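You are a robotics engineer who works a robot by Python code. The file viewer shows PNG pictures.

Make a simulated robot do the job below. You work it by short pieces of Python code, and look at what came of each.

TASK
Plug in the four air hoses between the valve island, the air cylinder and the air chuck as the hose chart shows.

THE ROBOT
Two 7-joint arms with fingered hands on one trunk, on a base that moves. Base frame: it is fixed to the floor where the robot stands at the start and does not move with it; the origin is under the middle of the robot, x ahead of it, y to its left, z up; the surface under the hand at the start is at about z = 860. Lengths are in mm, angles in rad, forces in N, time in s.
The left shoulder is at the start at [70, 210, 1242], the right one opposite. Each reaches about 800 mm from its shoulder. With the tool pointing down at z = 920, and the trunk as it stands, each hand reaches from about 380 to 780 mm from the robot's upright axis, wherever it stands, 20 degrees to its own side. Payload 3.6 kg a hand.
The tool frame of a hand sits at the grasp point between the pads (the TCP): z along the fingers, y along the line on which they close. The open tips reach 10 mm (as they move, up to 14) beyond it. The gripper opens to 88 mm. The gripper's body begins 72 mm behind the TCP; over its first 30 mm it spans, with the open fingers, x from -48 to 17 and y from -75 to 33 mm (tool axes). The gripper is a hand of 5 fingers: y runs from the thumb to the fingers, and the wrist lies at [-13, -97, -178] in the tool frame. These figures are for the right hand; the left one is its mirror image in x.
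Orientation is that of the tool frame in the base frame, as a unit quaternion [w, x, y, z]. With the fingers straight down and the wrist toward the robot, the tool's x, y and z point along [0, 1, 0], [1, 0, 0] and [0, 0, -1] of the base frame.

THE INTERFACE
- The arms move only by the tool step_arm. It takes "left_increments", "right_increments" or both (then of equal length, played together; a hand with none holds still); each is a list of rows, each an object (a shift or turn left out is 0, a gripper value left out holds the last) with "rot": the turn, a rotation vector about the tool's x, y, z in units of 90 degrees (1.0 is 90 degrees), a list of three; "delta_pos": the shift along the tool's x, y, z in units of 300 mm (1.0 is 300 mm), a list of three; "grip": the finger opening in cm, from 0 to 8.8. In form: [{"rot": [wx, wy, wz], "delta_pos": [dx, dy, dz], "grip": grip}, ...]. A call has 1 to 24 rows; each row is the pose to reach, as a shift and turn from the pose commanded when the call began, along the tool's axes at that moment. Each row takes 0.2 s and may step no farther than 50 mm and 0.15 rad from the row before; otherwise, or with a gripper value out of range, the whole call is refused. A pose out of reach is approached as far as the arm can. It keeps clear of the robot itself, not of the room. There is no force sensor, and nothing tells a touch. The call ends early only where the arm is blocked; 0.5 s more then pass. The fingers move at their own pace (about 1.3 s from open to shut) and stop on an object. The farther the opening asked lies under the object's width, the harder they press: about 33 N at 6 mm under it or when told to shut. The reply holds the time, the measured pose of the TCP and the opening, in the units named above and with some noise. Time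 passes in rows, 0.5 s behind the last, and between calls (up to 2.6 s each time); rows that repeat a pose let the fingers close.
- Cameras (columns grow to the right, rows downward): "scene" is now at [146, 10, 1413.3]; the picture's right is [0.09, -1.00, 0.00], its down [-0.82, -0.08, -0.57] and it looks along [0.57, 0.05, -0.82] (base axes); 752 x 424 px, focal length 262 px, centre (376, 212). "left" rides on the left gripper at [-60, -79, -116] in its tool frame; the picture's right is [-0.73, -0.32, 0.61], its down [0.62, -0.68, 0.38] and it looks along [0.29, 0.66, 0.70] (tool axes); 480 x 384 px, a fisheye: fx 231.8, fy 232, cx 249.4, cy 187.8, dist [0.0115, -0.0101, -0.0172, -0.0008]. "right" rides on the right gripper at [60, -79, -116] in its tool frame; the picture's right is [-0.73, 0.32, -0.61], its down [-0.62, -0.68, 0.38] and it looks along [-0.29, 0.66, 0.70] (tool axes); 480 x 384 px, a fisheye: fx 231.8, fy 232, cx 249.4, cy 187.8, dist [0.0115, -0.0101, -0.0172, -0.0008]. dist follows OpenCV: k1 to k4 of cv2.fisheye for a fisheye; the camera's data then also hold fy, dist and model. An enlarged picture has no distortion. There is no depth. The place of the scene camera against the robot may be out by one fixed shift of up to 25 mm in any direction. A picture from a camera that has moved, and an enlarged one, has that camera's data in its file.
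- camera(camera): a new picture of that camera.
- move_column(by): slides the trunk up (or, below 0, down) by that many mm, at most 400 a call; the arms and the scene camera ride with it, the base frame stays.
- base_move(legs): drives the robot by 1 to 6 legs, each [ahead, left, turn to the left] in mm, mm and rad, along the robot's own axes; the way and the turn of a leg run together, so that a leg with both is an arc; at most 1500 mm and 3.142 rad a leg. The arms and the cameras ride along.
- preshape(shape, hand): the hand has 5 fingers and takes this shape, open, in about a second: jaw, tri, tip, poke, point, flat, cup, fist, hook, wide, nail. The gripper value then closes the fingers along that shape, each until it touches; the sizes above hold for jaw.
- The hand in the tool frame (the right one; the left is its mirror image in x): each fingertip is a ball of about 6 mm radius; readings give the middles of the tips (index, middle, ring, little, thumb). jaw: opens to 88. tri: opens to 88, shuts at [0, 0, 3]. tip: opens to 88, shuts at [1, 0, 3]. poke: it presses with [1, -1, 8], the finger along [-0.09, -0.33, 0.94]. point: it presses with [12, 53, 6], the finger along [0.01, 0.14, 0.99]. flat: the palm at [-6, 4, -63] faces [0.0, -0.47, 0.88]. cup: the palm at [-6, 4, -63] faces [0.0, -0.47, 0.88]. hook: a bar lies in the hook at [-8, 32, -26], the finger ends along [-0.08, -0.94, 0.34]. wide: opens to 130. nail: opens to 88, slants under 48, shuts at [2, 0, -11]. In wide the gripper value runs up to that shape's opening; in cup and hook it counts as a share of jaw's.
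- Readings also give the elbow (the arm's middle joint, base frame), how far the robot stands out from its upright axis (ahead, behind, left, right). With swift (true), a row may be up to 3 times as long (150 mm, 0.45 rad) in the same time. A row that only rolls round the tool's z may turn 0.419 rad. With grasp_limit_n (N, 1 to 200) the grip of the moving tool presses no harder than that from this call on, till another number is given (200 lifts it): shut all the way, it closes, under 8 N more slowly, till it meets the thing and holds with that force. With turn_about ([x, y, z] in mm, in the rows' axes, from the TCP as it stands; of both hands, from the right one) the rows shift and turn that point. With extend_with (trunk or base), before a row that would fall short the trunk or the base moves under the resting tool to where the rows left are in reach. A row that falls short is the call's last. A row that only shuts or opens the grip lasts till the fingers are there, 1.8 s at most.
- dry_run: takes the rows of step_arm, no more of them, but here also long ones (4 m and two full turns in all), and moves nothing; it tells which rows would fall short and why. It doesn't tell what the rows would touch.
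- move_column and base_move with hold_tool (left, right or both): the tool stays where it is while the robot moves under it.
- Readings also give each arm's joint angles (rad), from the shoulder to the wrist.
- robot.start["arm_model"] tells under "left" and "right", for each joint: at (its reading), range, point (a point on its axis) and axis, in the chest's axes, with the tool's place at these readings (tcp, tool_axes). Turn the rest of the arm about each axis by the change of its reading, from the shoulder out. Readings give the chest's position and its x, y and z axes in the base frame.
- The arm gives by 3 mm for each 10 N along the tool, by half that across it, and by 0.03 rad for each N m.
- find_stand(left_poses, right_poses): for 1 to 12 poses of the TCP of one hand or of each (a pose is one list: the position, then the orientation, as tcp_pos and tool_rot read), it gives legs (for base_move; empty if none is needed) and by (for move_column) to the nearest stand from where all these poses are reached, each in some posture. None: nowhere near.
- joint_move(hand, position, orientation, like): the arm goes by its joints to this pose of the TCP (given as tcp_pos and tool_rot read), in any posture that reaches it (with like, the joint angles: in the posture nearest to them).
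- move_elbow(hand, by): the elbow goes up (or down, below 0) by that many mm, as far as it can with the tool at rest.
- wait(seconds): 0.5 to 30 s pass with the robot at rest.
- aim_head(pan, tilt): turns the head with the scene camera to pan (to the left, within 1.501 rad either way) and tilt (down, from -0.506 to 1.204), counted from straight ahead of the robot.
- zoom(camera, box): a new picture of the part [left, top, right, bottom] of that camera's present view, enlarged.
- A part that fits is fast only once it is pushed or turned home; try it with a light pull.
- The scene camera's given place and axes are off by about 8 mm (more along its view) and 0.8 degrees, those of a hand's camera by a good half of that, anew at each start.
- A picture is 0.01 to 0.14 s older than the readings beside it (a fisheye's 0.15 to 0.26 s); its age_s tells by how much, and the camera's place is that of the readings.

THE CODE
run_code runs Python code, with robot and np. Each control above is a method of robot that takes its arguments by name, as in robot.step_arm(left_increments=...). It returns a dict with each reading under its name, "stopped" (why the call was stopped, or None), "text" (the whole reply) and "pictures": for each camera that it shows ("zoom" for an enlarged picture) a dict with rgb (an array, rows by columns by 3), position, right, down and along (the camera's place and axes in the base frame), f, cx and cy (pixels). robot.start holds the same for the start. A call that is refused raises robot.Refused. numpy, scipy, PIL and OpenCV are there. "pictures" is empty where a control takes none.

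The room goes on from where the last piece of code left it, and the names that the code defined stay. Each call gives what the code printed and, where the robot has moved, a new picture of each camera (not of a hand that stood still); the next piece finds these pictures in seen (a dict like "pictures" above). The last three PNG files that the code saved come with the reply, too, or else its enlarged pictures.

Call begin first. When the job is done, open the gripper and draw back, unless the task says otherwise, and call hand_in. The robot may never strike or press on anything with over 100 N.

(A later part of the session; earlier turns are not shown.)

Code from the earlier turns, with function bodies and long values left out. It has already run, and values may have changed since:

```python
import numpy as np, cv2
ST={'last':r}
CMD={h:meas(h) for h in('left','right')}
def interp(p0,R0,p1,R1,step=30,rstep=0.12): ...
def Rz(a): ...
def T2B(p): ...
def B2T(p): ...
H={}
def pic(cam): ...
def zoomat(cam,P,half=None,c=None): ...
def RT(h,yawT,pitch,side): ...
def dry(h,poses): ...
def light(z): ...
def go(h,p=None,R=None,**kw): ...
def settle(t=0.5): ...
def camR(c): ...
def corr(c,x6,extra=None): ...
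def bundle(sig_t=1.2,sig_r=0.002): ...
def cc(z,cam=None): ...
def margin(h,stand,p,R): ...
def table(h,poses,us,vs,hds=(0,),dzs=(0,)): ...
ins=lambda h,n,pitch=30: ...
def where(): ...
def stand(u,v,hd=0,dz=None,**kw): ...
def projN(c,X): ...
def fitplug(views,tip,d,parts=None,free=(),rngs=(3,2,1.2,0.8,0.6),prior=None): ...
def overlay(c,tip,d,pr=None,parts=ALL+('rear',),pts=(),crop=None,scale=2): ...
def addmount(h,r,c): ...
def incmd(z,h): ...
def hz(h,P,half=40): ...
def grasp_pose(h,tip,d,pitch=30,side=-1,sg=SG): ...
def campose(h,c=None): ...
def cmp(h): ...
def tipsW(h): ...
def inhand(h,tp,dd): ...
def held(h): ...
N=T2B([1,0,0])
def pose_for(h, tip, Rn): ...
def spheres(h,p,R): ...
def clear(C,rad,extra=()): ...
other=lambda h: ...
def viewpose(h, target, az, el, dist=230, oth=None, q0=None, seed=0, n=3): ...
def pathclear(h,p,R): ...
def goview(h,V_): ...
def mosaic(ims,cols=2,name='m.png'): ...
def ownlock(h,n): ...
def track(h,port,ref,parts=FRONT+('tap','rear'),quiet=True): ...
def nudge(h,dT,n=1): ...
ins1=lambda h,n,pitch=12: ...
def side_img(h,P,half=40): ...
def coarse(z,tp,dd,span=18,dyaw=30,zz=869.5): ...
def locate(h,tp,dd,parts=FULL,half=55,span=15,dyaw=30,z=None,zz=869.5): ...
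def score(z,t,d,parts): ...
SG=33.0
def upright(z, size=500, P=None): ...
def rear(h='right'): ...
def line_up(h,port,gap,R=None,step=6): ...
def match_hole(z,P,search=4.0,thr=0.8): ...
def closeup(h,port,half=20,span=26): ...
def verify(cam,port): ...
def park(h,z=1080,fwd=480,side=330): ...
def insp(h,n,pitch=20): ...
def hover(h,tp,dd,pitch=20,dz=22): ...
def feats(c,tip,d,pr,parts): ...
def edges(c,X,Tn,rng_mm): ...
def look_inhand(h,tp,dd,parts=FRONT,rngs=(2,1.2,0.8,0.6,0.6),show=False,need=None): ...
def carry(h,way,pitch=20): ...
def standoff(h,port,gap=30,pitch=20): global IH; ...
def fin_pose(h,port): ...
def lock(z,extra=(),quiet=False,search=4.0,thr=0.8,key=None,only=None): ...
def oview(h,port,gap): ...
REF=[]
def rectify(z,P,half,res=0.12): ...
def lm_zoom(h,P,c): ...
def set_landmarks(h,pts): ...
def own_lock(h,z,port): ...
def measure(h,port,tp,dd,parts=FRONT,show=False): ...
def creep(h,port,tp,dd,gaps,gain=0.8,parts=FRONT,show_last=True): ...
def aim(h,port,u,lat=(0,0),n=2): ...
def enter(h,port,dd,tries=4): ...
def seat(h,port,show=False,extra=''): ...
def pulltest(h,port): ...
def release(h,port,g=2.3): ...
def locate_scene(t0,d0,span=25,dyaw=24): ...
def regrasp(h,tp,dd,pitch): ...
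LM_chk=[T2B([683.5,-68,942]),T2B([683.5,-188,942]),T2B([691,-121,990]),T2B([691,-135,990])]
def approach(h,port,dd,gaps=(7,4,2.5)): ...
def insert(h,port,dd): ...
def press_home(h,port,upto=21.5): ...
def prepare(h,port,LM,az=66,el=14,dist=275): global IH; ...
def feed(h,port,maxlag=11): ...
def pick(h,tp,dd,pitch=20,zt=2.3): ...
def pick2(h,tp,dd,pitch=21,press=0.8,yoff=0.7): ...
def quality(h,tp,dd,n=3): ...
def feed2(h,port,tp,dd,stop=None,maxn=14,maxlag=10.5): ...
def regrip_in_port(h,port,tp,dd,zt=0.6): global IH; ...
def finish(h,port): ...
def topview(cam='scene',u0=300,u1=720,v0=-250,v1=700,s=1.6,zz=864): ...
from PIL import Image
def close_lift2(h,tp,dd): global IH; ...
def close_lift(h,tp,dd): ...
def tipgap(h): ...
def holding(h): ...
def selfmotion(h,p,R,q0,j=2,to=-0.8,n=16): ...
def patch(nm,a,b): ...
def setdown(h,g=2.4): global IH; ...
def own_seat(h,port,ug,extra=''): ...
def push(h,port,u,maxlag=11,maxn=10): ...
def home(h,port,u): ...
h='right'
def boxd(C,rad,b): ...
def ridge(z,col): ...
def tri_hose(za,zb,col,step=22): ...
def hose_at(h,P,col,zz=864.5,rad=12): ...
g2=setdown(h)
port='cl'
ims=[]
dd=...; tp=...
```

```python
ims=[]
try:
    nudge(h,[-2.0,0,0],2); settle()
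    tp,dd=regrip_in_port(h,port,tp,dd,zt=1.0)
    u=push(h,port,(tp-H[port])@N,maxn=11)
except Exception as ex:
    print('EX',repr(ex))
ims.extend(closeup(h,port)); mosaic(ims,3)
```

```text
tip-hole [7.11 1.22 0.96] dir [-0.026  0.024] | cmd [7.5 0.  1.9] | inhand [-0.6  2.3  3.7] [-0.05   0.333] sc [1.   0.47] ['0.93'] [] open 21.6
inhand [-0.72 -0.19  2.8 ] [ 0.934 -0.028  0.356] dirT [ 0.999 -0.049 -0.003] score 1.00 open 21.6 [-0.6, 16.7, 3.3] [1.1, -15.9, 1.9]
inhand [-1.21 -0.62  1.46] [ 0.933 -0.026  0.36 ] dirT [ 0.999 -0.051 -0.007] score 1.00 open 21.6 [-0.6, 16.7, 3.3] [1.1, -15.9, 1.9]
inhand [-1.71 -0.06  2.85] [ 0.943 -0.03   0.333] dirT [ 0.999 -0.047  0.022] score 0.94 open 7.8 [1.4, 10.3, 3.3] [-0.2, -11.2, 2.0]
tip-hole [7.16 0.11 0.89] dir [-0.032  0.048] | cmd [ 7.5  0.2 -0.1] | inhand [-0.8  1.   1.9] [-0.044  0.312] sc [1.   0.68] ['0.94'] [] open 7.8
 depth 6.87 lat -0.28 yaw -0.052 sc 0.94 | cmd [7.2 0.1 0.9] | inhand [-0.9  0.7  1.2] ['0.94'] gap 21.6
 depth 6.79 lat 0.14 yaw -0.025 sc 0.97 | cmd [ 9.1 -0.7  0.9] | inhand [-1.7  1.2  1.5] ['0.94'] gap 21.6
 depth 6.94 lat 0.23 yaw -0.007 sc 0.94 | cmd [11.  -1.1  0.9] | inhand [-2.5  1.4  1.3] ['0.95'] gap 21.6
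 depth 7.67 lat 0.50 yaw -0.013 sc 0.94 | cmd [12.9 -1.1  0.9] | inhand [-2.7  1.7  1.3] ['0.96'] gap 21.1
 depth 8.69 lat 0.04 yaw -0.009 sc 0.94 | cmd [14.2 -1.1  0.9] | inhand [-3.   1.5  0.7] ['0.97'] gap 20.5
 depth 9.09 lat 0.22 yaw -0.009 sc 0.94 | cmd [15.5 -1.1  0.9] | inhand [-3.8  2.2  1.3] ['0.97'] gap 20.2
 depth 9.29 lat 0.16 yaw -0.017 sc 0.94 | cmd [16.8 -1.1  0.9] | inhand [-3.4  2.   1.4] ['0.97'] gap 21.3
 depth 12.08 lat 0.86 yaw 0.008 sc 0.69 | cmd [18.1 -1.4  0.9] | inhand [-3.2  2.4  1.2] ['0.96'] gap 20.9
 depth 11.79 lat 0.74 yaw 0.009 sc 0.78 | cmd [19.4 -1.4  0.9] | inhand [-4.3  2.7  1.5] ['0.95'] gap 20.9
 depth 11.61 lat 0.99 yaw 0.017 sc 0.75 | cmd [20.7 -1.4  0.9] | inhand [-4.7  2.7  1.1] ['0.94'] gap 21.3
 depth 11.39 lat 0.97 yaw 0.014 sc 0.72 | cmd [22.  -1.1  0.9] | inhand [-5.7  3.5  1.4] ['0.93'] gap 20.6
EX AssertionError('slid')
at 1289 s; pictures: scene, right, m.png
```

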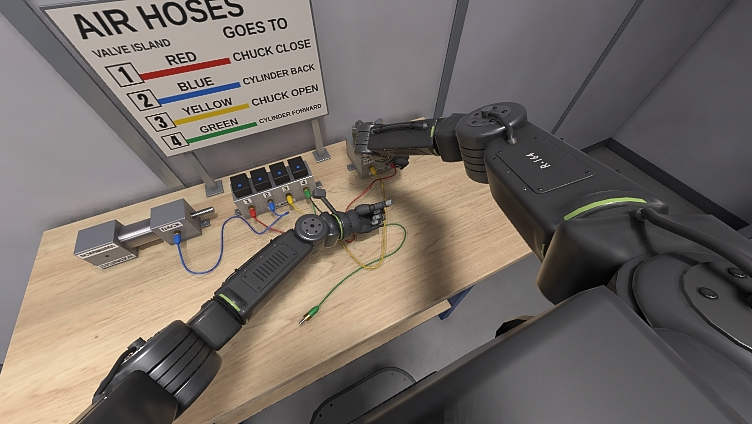

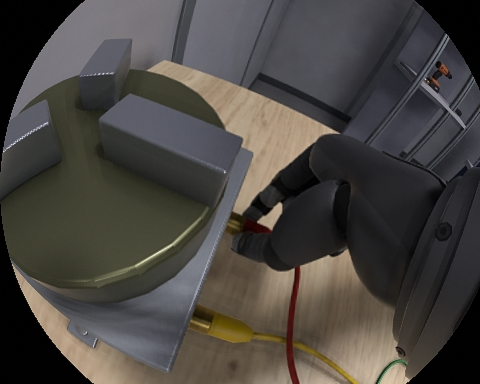

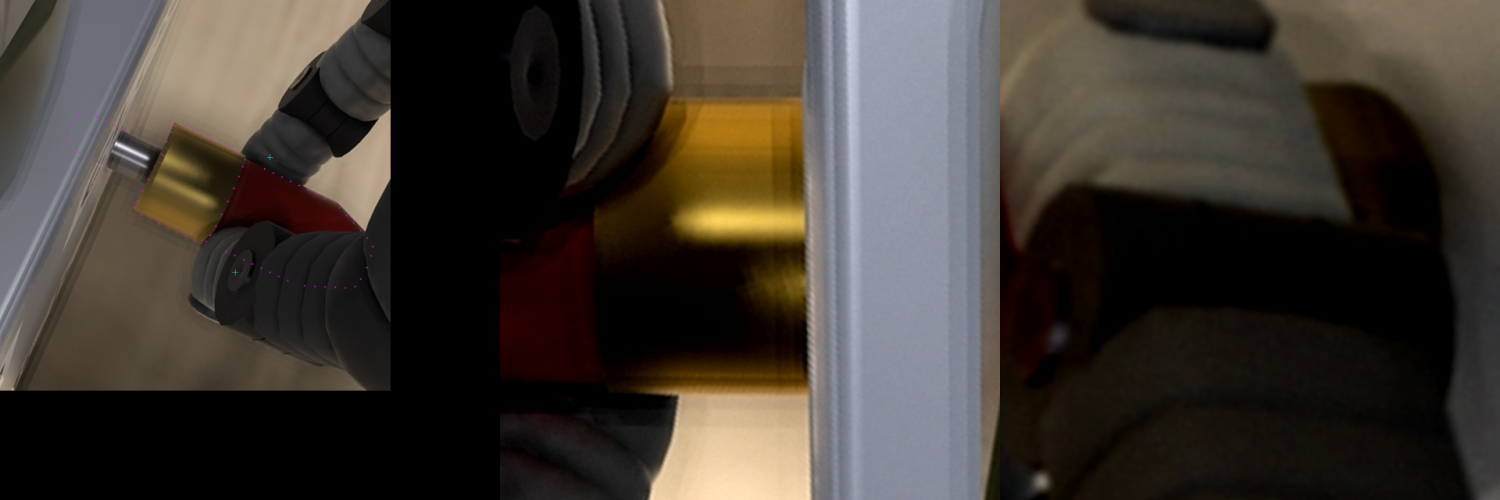

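```python
ims=[]
nudge(h,[-6.5,0,0],4); settle(); u,tp,dd=own_seat(h,port,13,'eased'); seat(h,port,extra='side')
nudge(h,[-4.5,0,0],4); settle(); u,tp,dd=own_seat(h,port,13,'pull'); seat(h,port,extra='side')
ims.extend(closeup(h,port))
nudge(h,[3.5,0,0],3); settle(); u,tp,dd=own_seat(h,port,13,'rest')
mosaic(ims,2)
```

```text
eased depth 12.45 lat 0.79 yaw 0.007 sc 0.72 | cmd [15.5 -1.1  0.9] | inhand [-2.4  3.   1.6] ['0.96'] gap 20.5
side depth 15.81 dir [0.033 0.046] sc 0.58 [] | cmd 15.46 | shift [ 0.1 -2.8 -3.5] [ 0.058 -0.039] sc 0.81 open 7.4
pull depth 13.29 lat -0.72 yaw -0.047 sc 0.91 | cmd [11.  -1.1  0.9] | inhand [0.7 1.  1.2] ['0.97'] gap 21.2
side depth 15.01 dir [0.012 0.041] sc 0.63 [] | cmd 10.96 | shift [ 3.1 -0.2 -1. ] [ 0.003 -0.018] sc 0.88 open 8.3
rest depth 12.80 lat 0.31 yaw -0.013 sc 0.88 | cmd [14.5 -1.1  0.9] | inhand [-1.3  1.7  1.5] ['0.97'] gap 20.9
at 1294 s; pictures: scene, right, m.png
```

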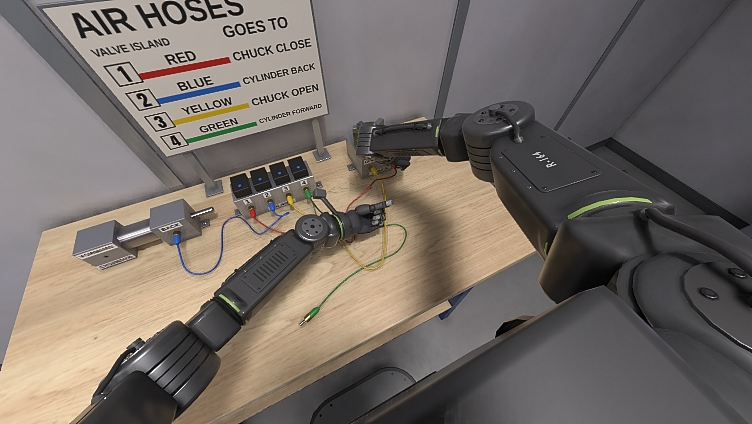

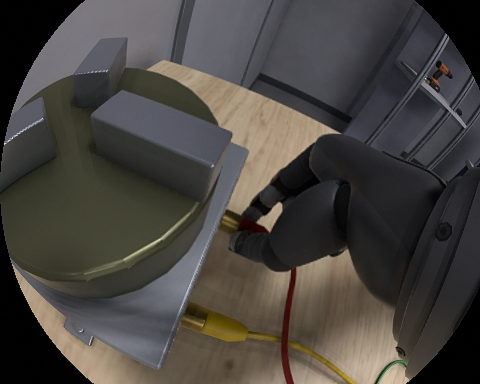

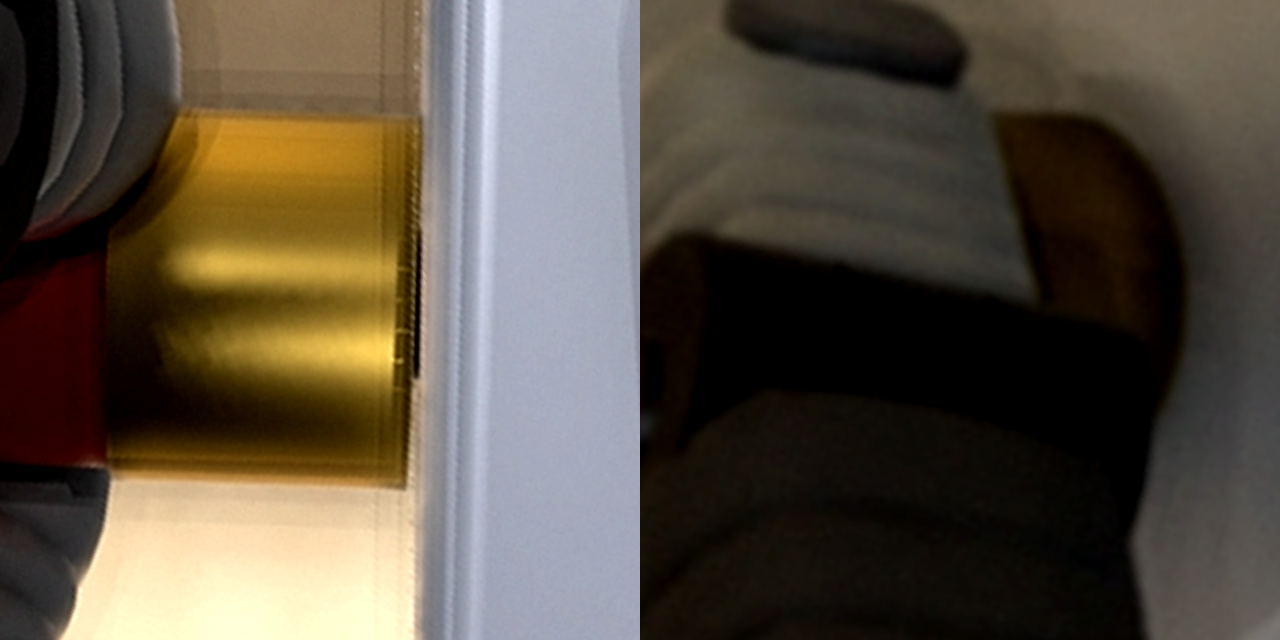

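```python
ims=[]
nudge(h,[5.5,0,0],5); settle(); nudge(h,[-5.0,0,0],4); settle()
release(h,port)
ims.append(verify('left',port))
z=zoomat('right',H[port]-15*N,40); ims.append(cv2.resize(z['rgb'],(672,672),interpolation=cv2.INTER_CUBIC))
z=zoomat('right',H['op']-15*N,40); ims.append(cv2.resize(z['rgb'],(672,672),interpolation=cv2.INTER_CUBIC))
mosaic(ims,3)
```

```text
cl depth 14.21 [0.999 0.034 0.032] sc 1.00 locks 0
at 1303 s; pictures: scene, right, m.png
```

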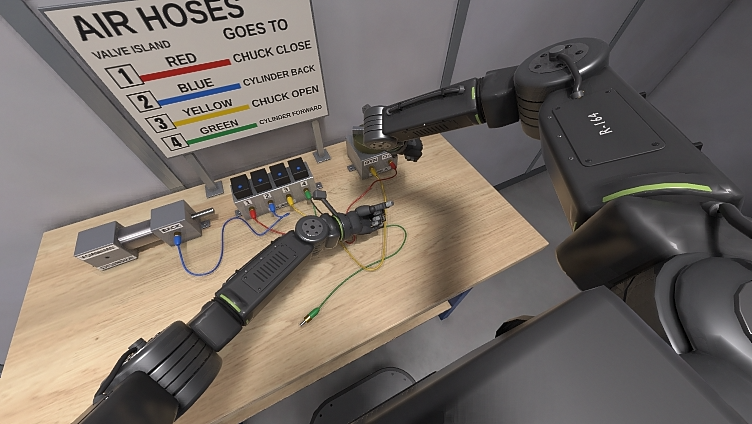

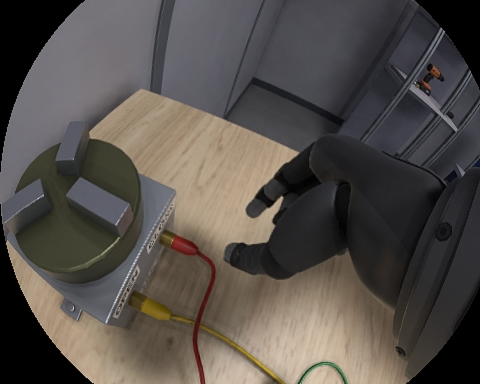

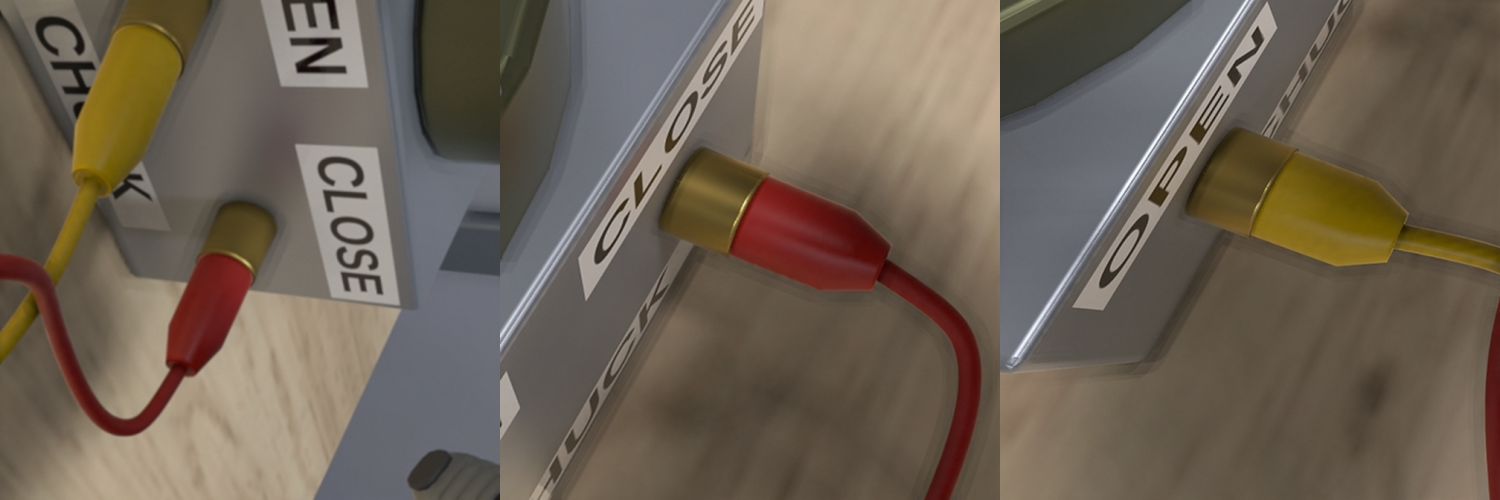

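```python
ims=[]
go('left',CMD['left'][0]+T2B([-20,100,70]),verbose=False); park('left')
go('right',T2B([560,-160,1060]),RT('right',50,10,1)); park('right',side=420,fwd=380)
stand(15,480,0)
g2=locate_scene(*g2,span=12,dyaw=12)
Image.fromarray(topview('scene',300,720,-200,650,s=1.6)).save('top.png')
G,Rg=grasp_pose(h,*g2,21,1,SG)
table(h,[(G,Rg),(T2B([420,230,890]),RT(h,80,21,1))],(-30,15),(400,480,560),dzs=(55,))
table(h,insp(h,'fw',21),(0,30),(850,880,920),dzs=(55,))
mosaic(ims,2)
```

```text
right at [ 497.5 -292.3 1060.1] err [-3.309  5.004  0.1  ] rot err [-0.003  0.001  0.001] open 22.3 q [1.883, 1.185, -2.157, 1.977, 0.852, -1.114, 1.791] t 1312.0
base [140.3, 447.6, -0.264] None chest [141.3, 447.2, 1299.5] t 1316.4
stand [ 21.7 468.6  -0.4  56.5]
plug [348.155 232.12  870.357] yaw 109.7 score 0.77
hd 0 dz 55 v (400, 480, 560)
  u -30 0.54 0.49 | 0.65 0.54 | 0.81 0.66
  u 15 0.42 0.36 | 0.54 0.41 | 0.60 0.54
hd 0 dz 55 v (850, 880, 920)
  u 0 0.13 0.16 | 0.14 0.18 | 0.16 0.21
  u 30 0.10 0.13 | 0.10 0.14 | 0.12 0.17
at 1316 s; pictures: scene, right, left, top.png, m.png
```

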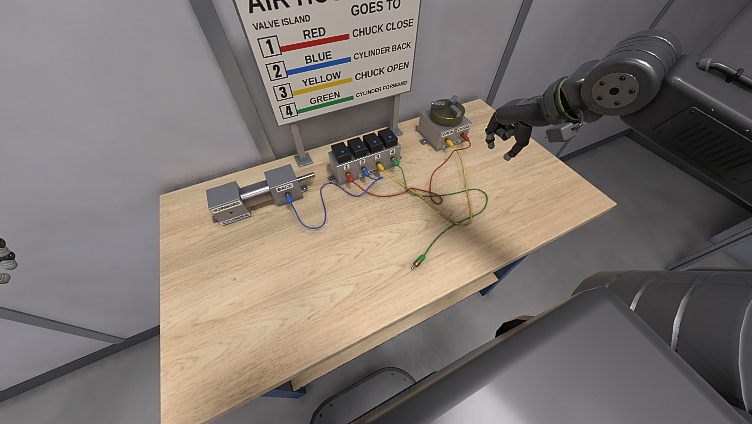

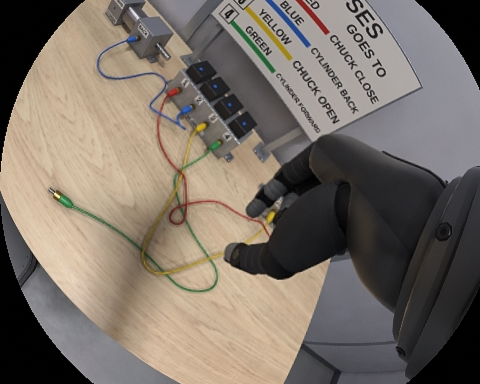

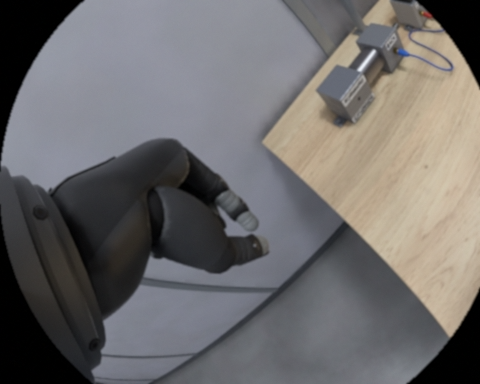

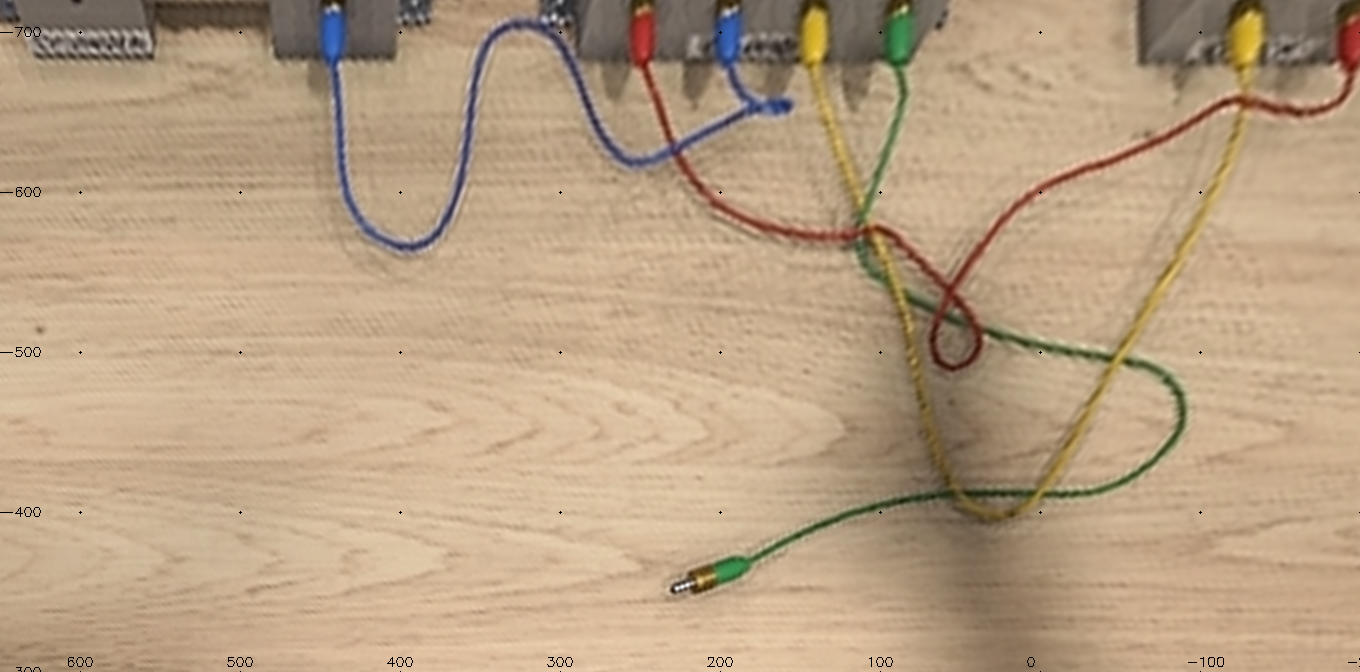

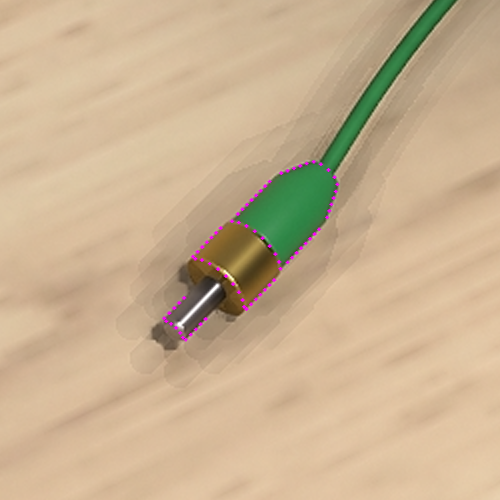

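```python
ims=[]
stand(5,440,0)
tp,dd=hover(h,*g2,pitch=21); print(ST['last']['right_joint angles'])
for w in [(400,210,890,90),(470,190,900,60)]:
    print(dry(h,interp(*CMD[h],T2B(w[:3]),RT(h,w[3],21,1),30,0.1)[:24])['text'][:200])
mosaic(ims,2)
```

```text
base [113.5, 424.5, -0.264] None chest [119.1, 427.9, 1299.0] t 1318.3
stand [  1.7 439.4  -0.4  56. ]
right at [400.2 101.9 891.5] err [ 1.51  -0.181 -1.976] rot err [-0.002  0.001  0.002] open 23.2 q [1.208, 1.365, -2.084, 2.07, 0.415, -0.188, 1.236] t 1322.7
inhand [-8.26 -2.14 21.68] [0.94 0.01 0.34] dirT [-0.327  0.945  0.019] score 0.94 open 23.2 [0.7, 18.7, 4.0] [1.1, -19.1, 3.2]
[1.208, 1.363, -2.084, 2.068, 0.415, -0.188, 1.236]
every row is in reach
right fingertips at the last pose, as now bent (base frame): [[460.0, 97.0, 886.0], [432.0, 82.0, 924.0], [426.0, 67.0, 926.0], [423.0, 57.0, 927.0], [424.0, 107.0, 887.0]]
every row is in reach
right fingertips at the last pose, as now bent (base frame): [[519.0, 51.0, 896.0], [486.0, 52.0, 935.0], [474.0, 42.0, 936.0], [465.0, 35.0, 937.0], [492.0, 78.0, 897.0]]
at 1323 s; pictures: scene, right, left, m.png
```

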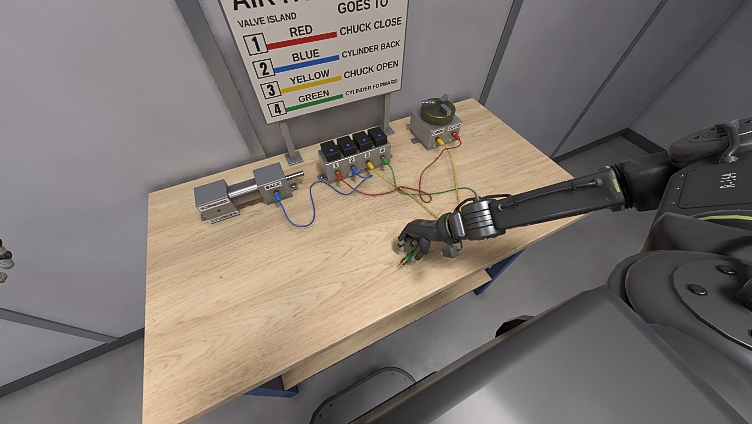

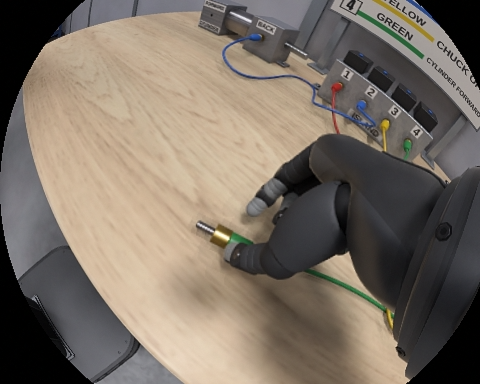

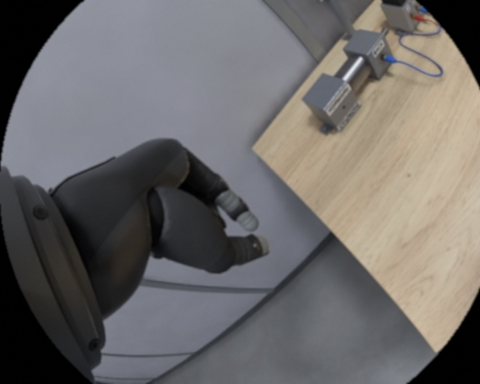

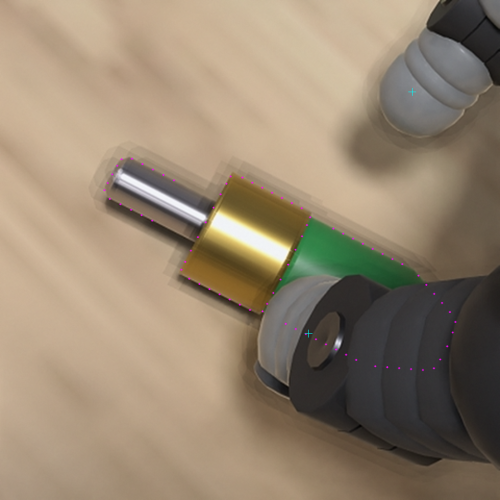

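```python
ims=[]
tp,dd=pick2(h,tp,dd)
carry(h,[(400,210,888,88)],pitch=21); print(ST['last']['right_joint angles'])
stand(10,640,0); print(B2T(CMD[h][0]))
tp,dd=look_inhand(h,*held(h),need=1); IH=inhand(h,tp,dd)
Image.fromarray(topview('scene',300,720,-200,650,s=1.6)).save('top.png')
```

```text
inhand [-2.24  1.46  9.15] [0.941 0.    0.337] dirT [-0.327  0.945  0.023] score 0.96 open 22.8 [-0.7, 18.0, 4.4] [1.1, -19.1, 3.2]
inhand [-1.46  0.28  1.97] [0.937 0.008 0.35 ] dirT [-0.319  0.948  0.009] score 0.96 open 22.7 [-0.7, 18.0, 4.4] [0.1, -18.9, 3.7]
inhand [-1.2  -1.64  2.1 ] [ 0.942 -0.017  0.336] dirT [-0.343  0.939  0.024] score 0.94 open 7.1 [0.7, 10.1, 3.9] [1.5, -12.6, 2.2]
inhand [-1.36 -1.54  2.14] [ 0.946 -0.038  0.323] dirT [-0.363  0.931  0.037] score 0.94 open 7.1 [0.7, 10.1, 3.9] [0.7, -11.8, 3.2]
inhand [-1.21 -1.95  1.68] [0.947 0.001 0.322] dirT [-0.326  0.945  0.039] score 0.96 open 8.4 [1.4, 8.4, 3.3] [0.7, -11.8, 3.2]
[0.824, 1.281, -1.662, 2.103, 0.072, -0.55, 1.798]
base [172.0, 621.7, -0.257] None chest [178.3, 621.0, 1295.1] t 1338.5
stand [  8.  645.    0.   52.1]
[409.433 414.605 887.3  ]
inhand [-1.52 -1.66  1.65] [ 0.944 -0.023  0.33 ] dirT [0.006 1.    0.028] score 0.81 open 8.0 [1.4, 8.4, 3.3] [-0.7, -11.8, 2.8]
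at 1339 s; pictures: scene, right, left, top.png
```

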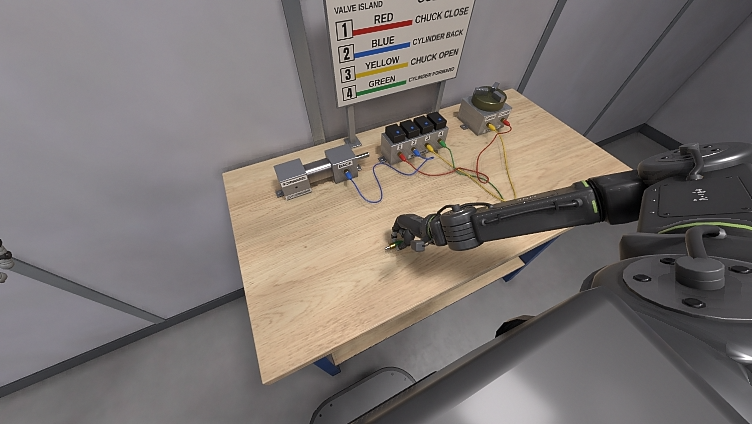

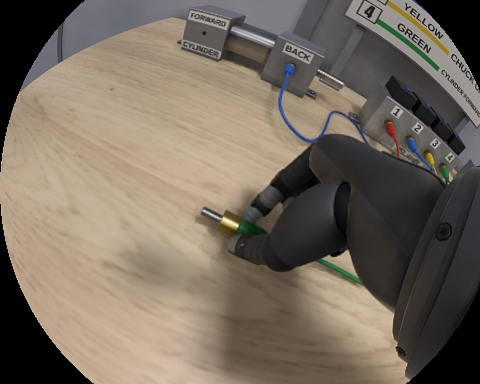

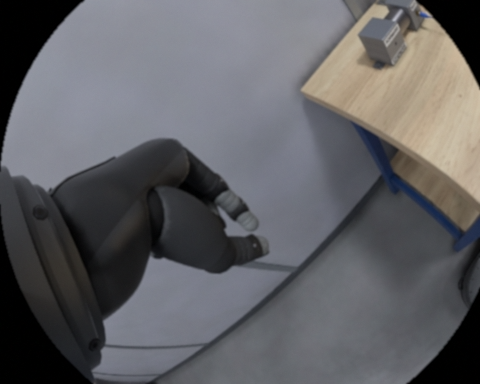

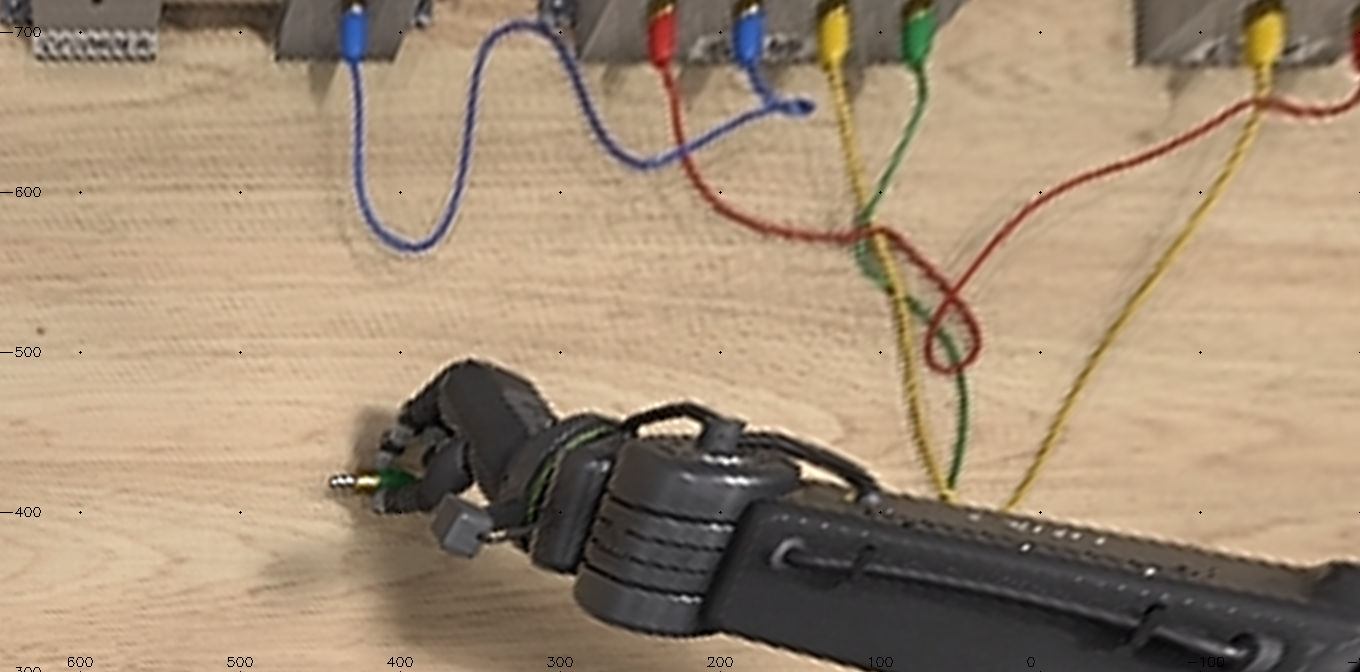

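```python
ims=[]
carry(h,[(480,370,892,62)],pitch=21); print(ST['last']['right_joint angles'])
stand(18,830,0); print(B2T(CMD[h][0]))
tp,dd=look_inhand(h,*held(h),need=1); IH=inhand(h,tp,dd)
Image.fromarray(topview('scene',300,720,-150,700,s=1.6)).save('top.png')
```

```text
[0.819, 1.187, -1.529, 1.983, 0.173, -0.834, 2.035]
base [233.2, 795.7, -0.256] None chest [234.4, 796.8, 1295.4] t 1343.0
stand [ 22.9 828.9   0.1  52.4]
[490.056 558.887 893.1  ]
inhand [-1.68 -0.53  2.34] [ 0.947 -0.023  0.32 ] dirT [0.447 0.894 0.037] score 0.91 open 10.2 [1.4, 8.4, 3.3] [0.9, -11.8, 2.3]
at 1343 s; pictures: scene, right, left, top.png
```

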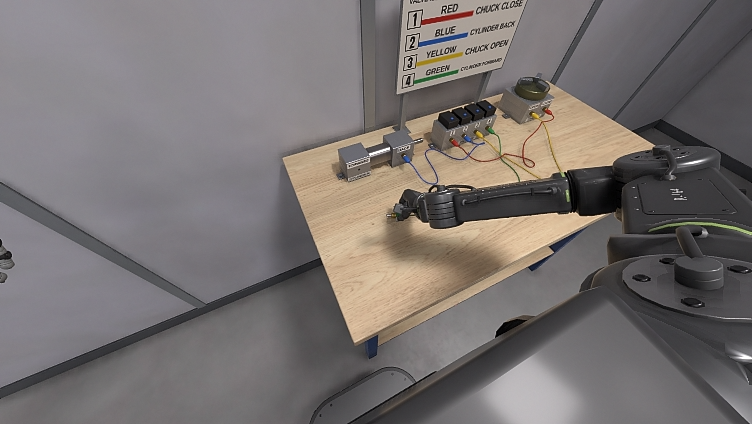

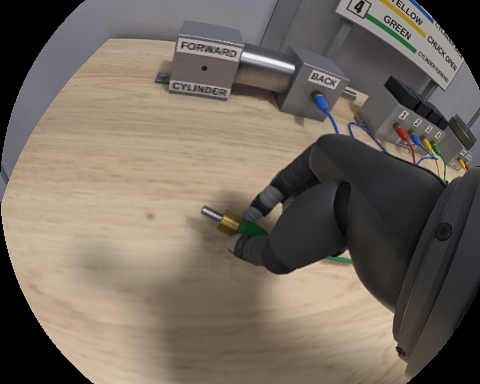

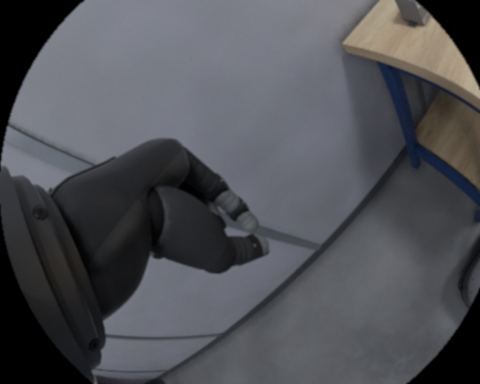

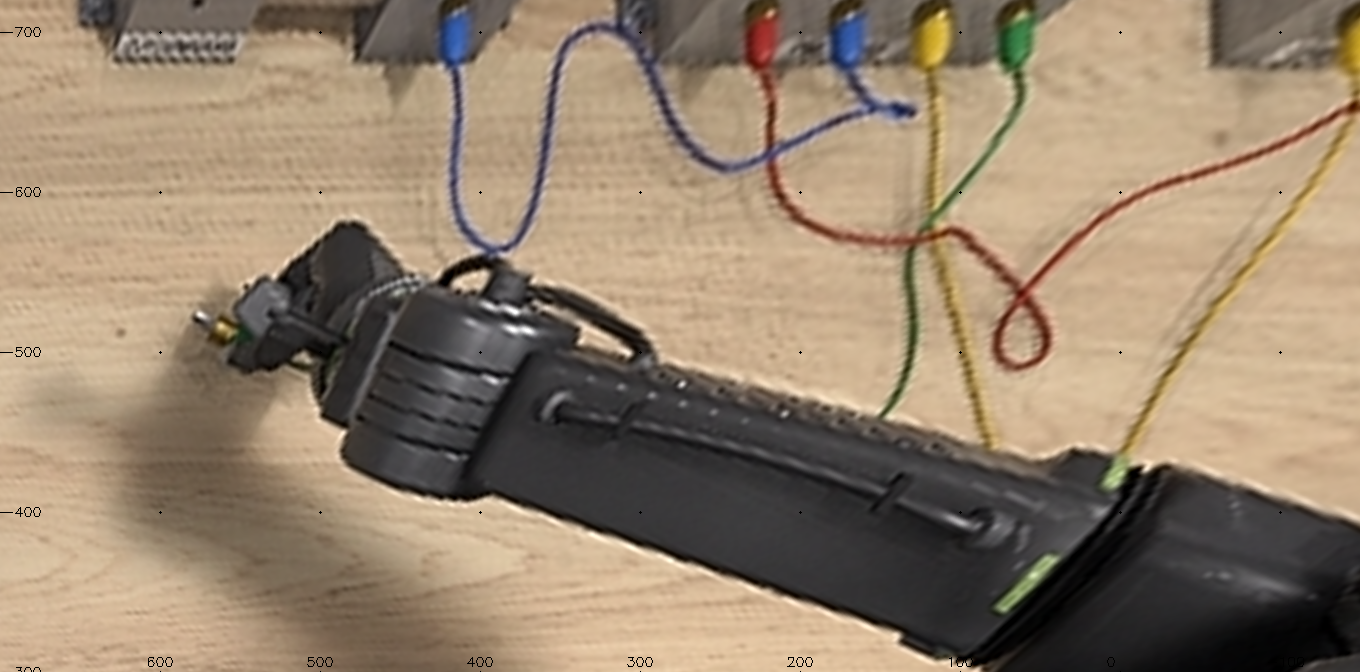

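```python
ims=[]
port='fw'
carry(h,[(560,520,896,30)],pitch=21); print(ST['last']['right_joint angles'])
stand(25,910,0); print(B2T(CMD[h][0]))
carry(h,[(605,590,905,2)],pitch=21); print(ST['last']['right_joint angles'])
standoff(h,port,30,21)
LM_fw=[T2B([683.5,554,940]),T2B([683.5,622,940]),T2B([752,554,940]),T2B([752,622,940])]
tp,dd=prepare(h,port,LM_fw)
ims=ims[-2:]+[np.hstack([cv2.resize(T_.astype('u1'),(160,160)) for _,T_ in REF])]
mosaic(ims,2)
```

```text
[0.84, 0.976, -1.388, 1.747, 0.305, -1.216, 2.269]
base [255.2, 873.9, -0.253] None chest [257.3, 874.9, 1295.4] t 1347.4
stand [ 24.3 910.1   0.3  52.4]
[563.544 600.26  896.5  ]
[1.229, 0.726, -1.805, 1.443, 0.66, -1.415, 2.697]
inhand [-0.86 -2.21  1.57] [0.952 0.02  0.305] dirT [0.998 0.015 0.056] score 0.94 open 9.7 [0.4, 8.7, 3.3] [0.8, -12.5, 2.9]
right at [748.  409.7 903.9] err [-0.751  0.49  -1.306] rot err [ 0.003 -0.007  0.003] open 9.7 q [1.285, 0.668, -1.866, 1.33, 0.768, -1.375, 2.634] t 1351.3
view cost 0.28 tcp [511.197 706.962 953.077] az 66 el 14 dist 298 clear 35 hand 50 q [ 0.569  0.041 -1.028  1.104  1.849 -0.578  1.777] zT [ 0.188 -0.907  0.376] yT [-0.027 -0.388 -0.921]
path [34.916 49.956]
left at [674.2 550.8 950.7] err [-0.145 -2.713 -2.377] rot err [ 0.006 -0.004 -0.006] open 5.4 q [0.649, 0.087, -1.187, 1.127, 2.019, -0.483, 1.742] t 1359.8
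tip-hole [-30.28   1.56  -1.58] dir [ 0.12  -0.002] | cmd [-30.  -0.   0.] | inhand [-1.3 -0.4  0.2] [-0.097  0.31 ] sc [0.55 0.87] ['hole 0.93'] [('fw', 0.98)] open 9.2
right at [764.3 404.7 905.8] err [-0.569 -2.687 -0.926] rot err [ 0.007 -0.001 -0.004] open 9.2 q [1.358, 0.557, -1.976, 1.173, 0.932, -1.368, 2.688] t 1363.1
tip-hole [-13.57  -2.02   1.05] dir [-0.076  0.004] | cmd [-14.   0.   0.] | inhand [-3.  -0.5  0.1] [-0.024  0.301] sc [0.47 0.75] [] [('fw', 0.98)] open 9.2
right at [764.3 406.4 905.8] err [ 0.022 -0.652 -0.006] rot err [ 0.007 -0.003 -0.005] open 9.2 q [1.363, 0.586, -1.984, 1.222, 0.899, -1.335, 2.656] t 1364.4
tip-hole [-13.67  -0.11   0.24] dir [-0.008  0.004] | cmd [-14.   0.   0.] | inhand [-0.5 -0.6  0.6] [-0.018  0.3  ] sc [0.94 0.68] ['hole 0.82'] [('fw', 0.98)] open 9.2
tip-hole [-13.66  -0.1    0.26] dir [-0.007  0.004] | cmd [-14.   0.   0.] | inhand [-0.5 -0.6  0.6] [-0.018  0.3  ] sc [0.94 0.68] ['hole 0.83'] [('fw', 0.98)] open 9.2
landmarks [array([684., 554., 940.]), array([683., 622., 940.]), array([752., 554., 940.]), array([752., 622., 940.])]
at 1365 s; pictures: scene, right, left, m.png
```

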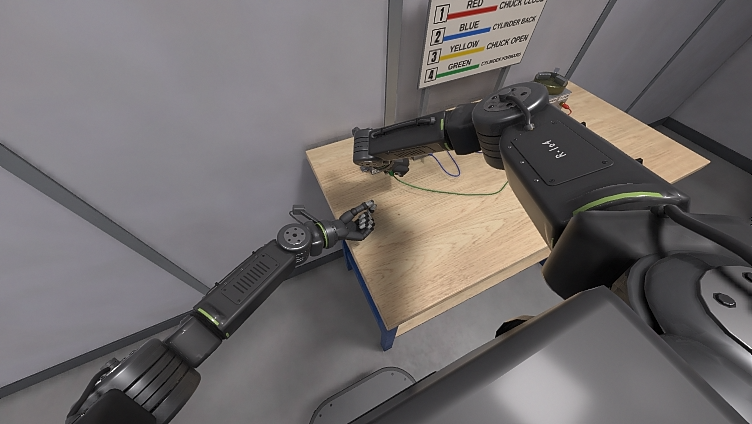

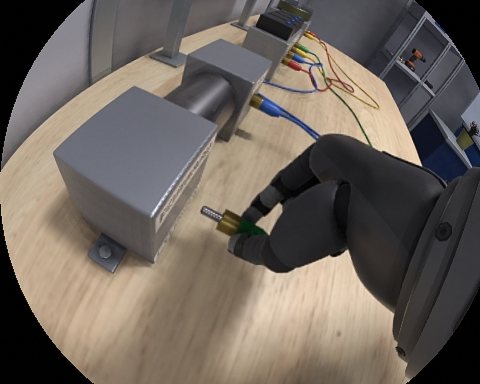

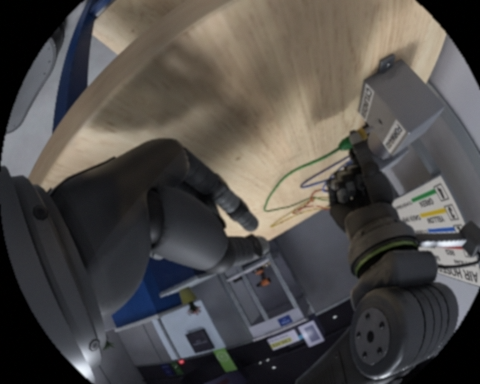

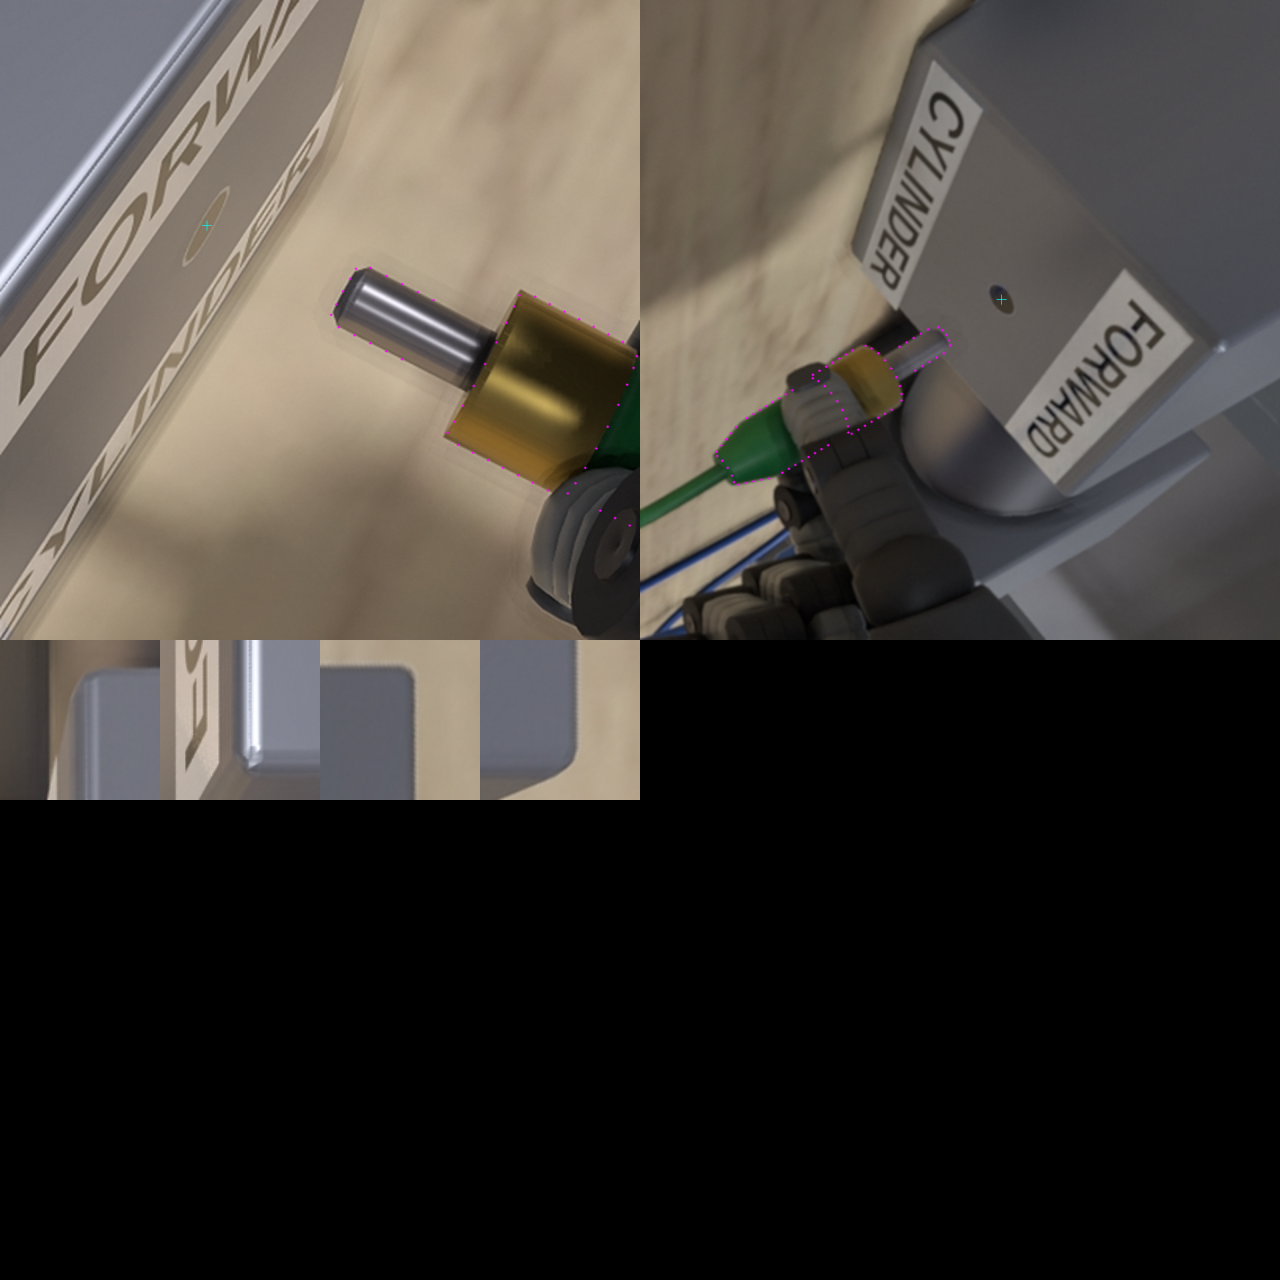

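```python
ims=[]
del REF[0]
patch('push','u>12.5 and','u>11.4 and')
try:
    tp,dd=approach(h,port,dd); tp,dd=enter(h,port,dd); tp,dd=feed2(h,port,tp,dd,stop=6.5,maxn=7,maxlag=5)
    u,tp,dd=own_seat(h,port,(tp-H[port])@N)
except Exception as ex:
    print('EX',repr(ex))
ims.extend(closeup(h,port)); mosaic(ims,2)
```

```text
tip-hole [-6.9   1.9  -1.01] dir [0.046 0.005] | cmd [-7.3  0.1 -0.3] | inhand [-0.8 -0.4  0.4] [-0.071  0.299] sc [0.89 0.55] ['0.99', '0.99', 'res 0.2'] [('fw', 0.98)] open 9.2
tip-hole [-3.7  -0.72 -1.48] dir [ 0.034 -0.014] | cmd [-4.4 -0.8  0.2] | inhand [-1.1 -0.2  0.8] [-0.059  0.316] sc [0.91 0.6 ] ['0.99', '0.99', 'res 0.1'] [] open 9.2
tip-hole [-2.43 -0.99 -0.54] dir [ 0.013 -0.01 ] | cmd [-3.  -0.6  0.7] | inhand [-0.7 -0.5  0.5] [-0.038  0.313] sc [0.94 0.51] ['0.99', '0.99', 'res 0.2'] [] open 9.2
tip-hole [ 2.15 -0.52 -0.  ] dir [ 0.027 -0.004] | cmd [ 1.7 -0.4  0.9] | inhand [-0.7 -0.4  0.6] [-0.052  0.307] sc [0.9  0.67] ['0.99', '0.99', 'res 0.2'] [] open 9.2
entered
tip-hole [ 3.53 -0.52 -1.22] dir [ 0.042 -0.034] | cmd [3.6 0.2 0.9] | inhand [-1.6  0.   0.7] [-0.068  0.335] sc [0.88 0.5 ] ['0.99', '0.99', 'res 0.4'] [] open 8.6
tip-hole [ 3.66 -0.23 -0.81] dir [ 0.055 -0.028] | cmd [3.6 0.2 0.9] | inhand [-1.4  0.   0.4] [-0.081  0.329] sc [0.91 0.53] ['0.99', '0.99', 'res 0.1'] [] open 8.6
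tip-hole [ 5.19  0.05 -0.31] dir [ 0.03  -0.004] | cmd [4.  1.5 0.3] | inhand [-0.7 -0.2  0.7] [-0.056  0.307] sc [0.91 0.68] ['0.99', '0.98', 'res 0.5'] [] open 8.4
tip-hole [ 7.02  0.03 -1.35] dir [0.005 0.016] | cmd [5.9 2.1 0.3] | inhand [-1.2  0.9  1.1] [-0.03   0.287] sc [0.69 0.53] ['0.99', '0.98', 'res 0.6'] [] open 7.8
tip-hole [ 7.06 -0.85 -2.08] dir [-0.032 -0.007] | cmd [5.9 2.1 0.3] | inhand [-1.3  0.4  1. ] [0.008 0.309] sc [0.88 0.45] ['0.99', '0.98', 'res 0.2'] [] open 7.8
 depth 7.21 lat -0.03 yaw -0.055 sc 0.88 | cmd [5.9 2.1 0.3] | inhand [-0.6 -1.  -0.5] ['0.99', '0.98', 'res 0.2'] gap 20.7
at 1375 s; pictures: scene, right, m.png
```

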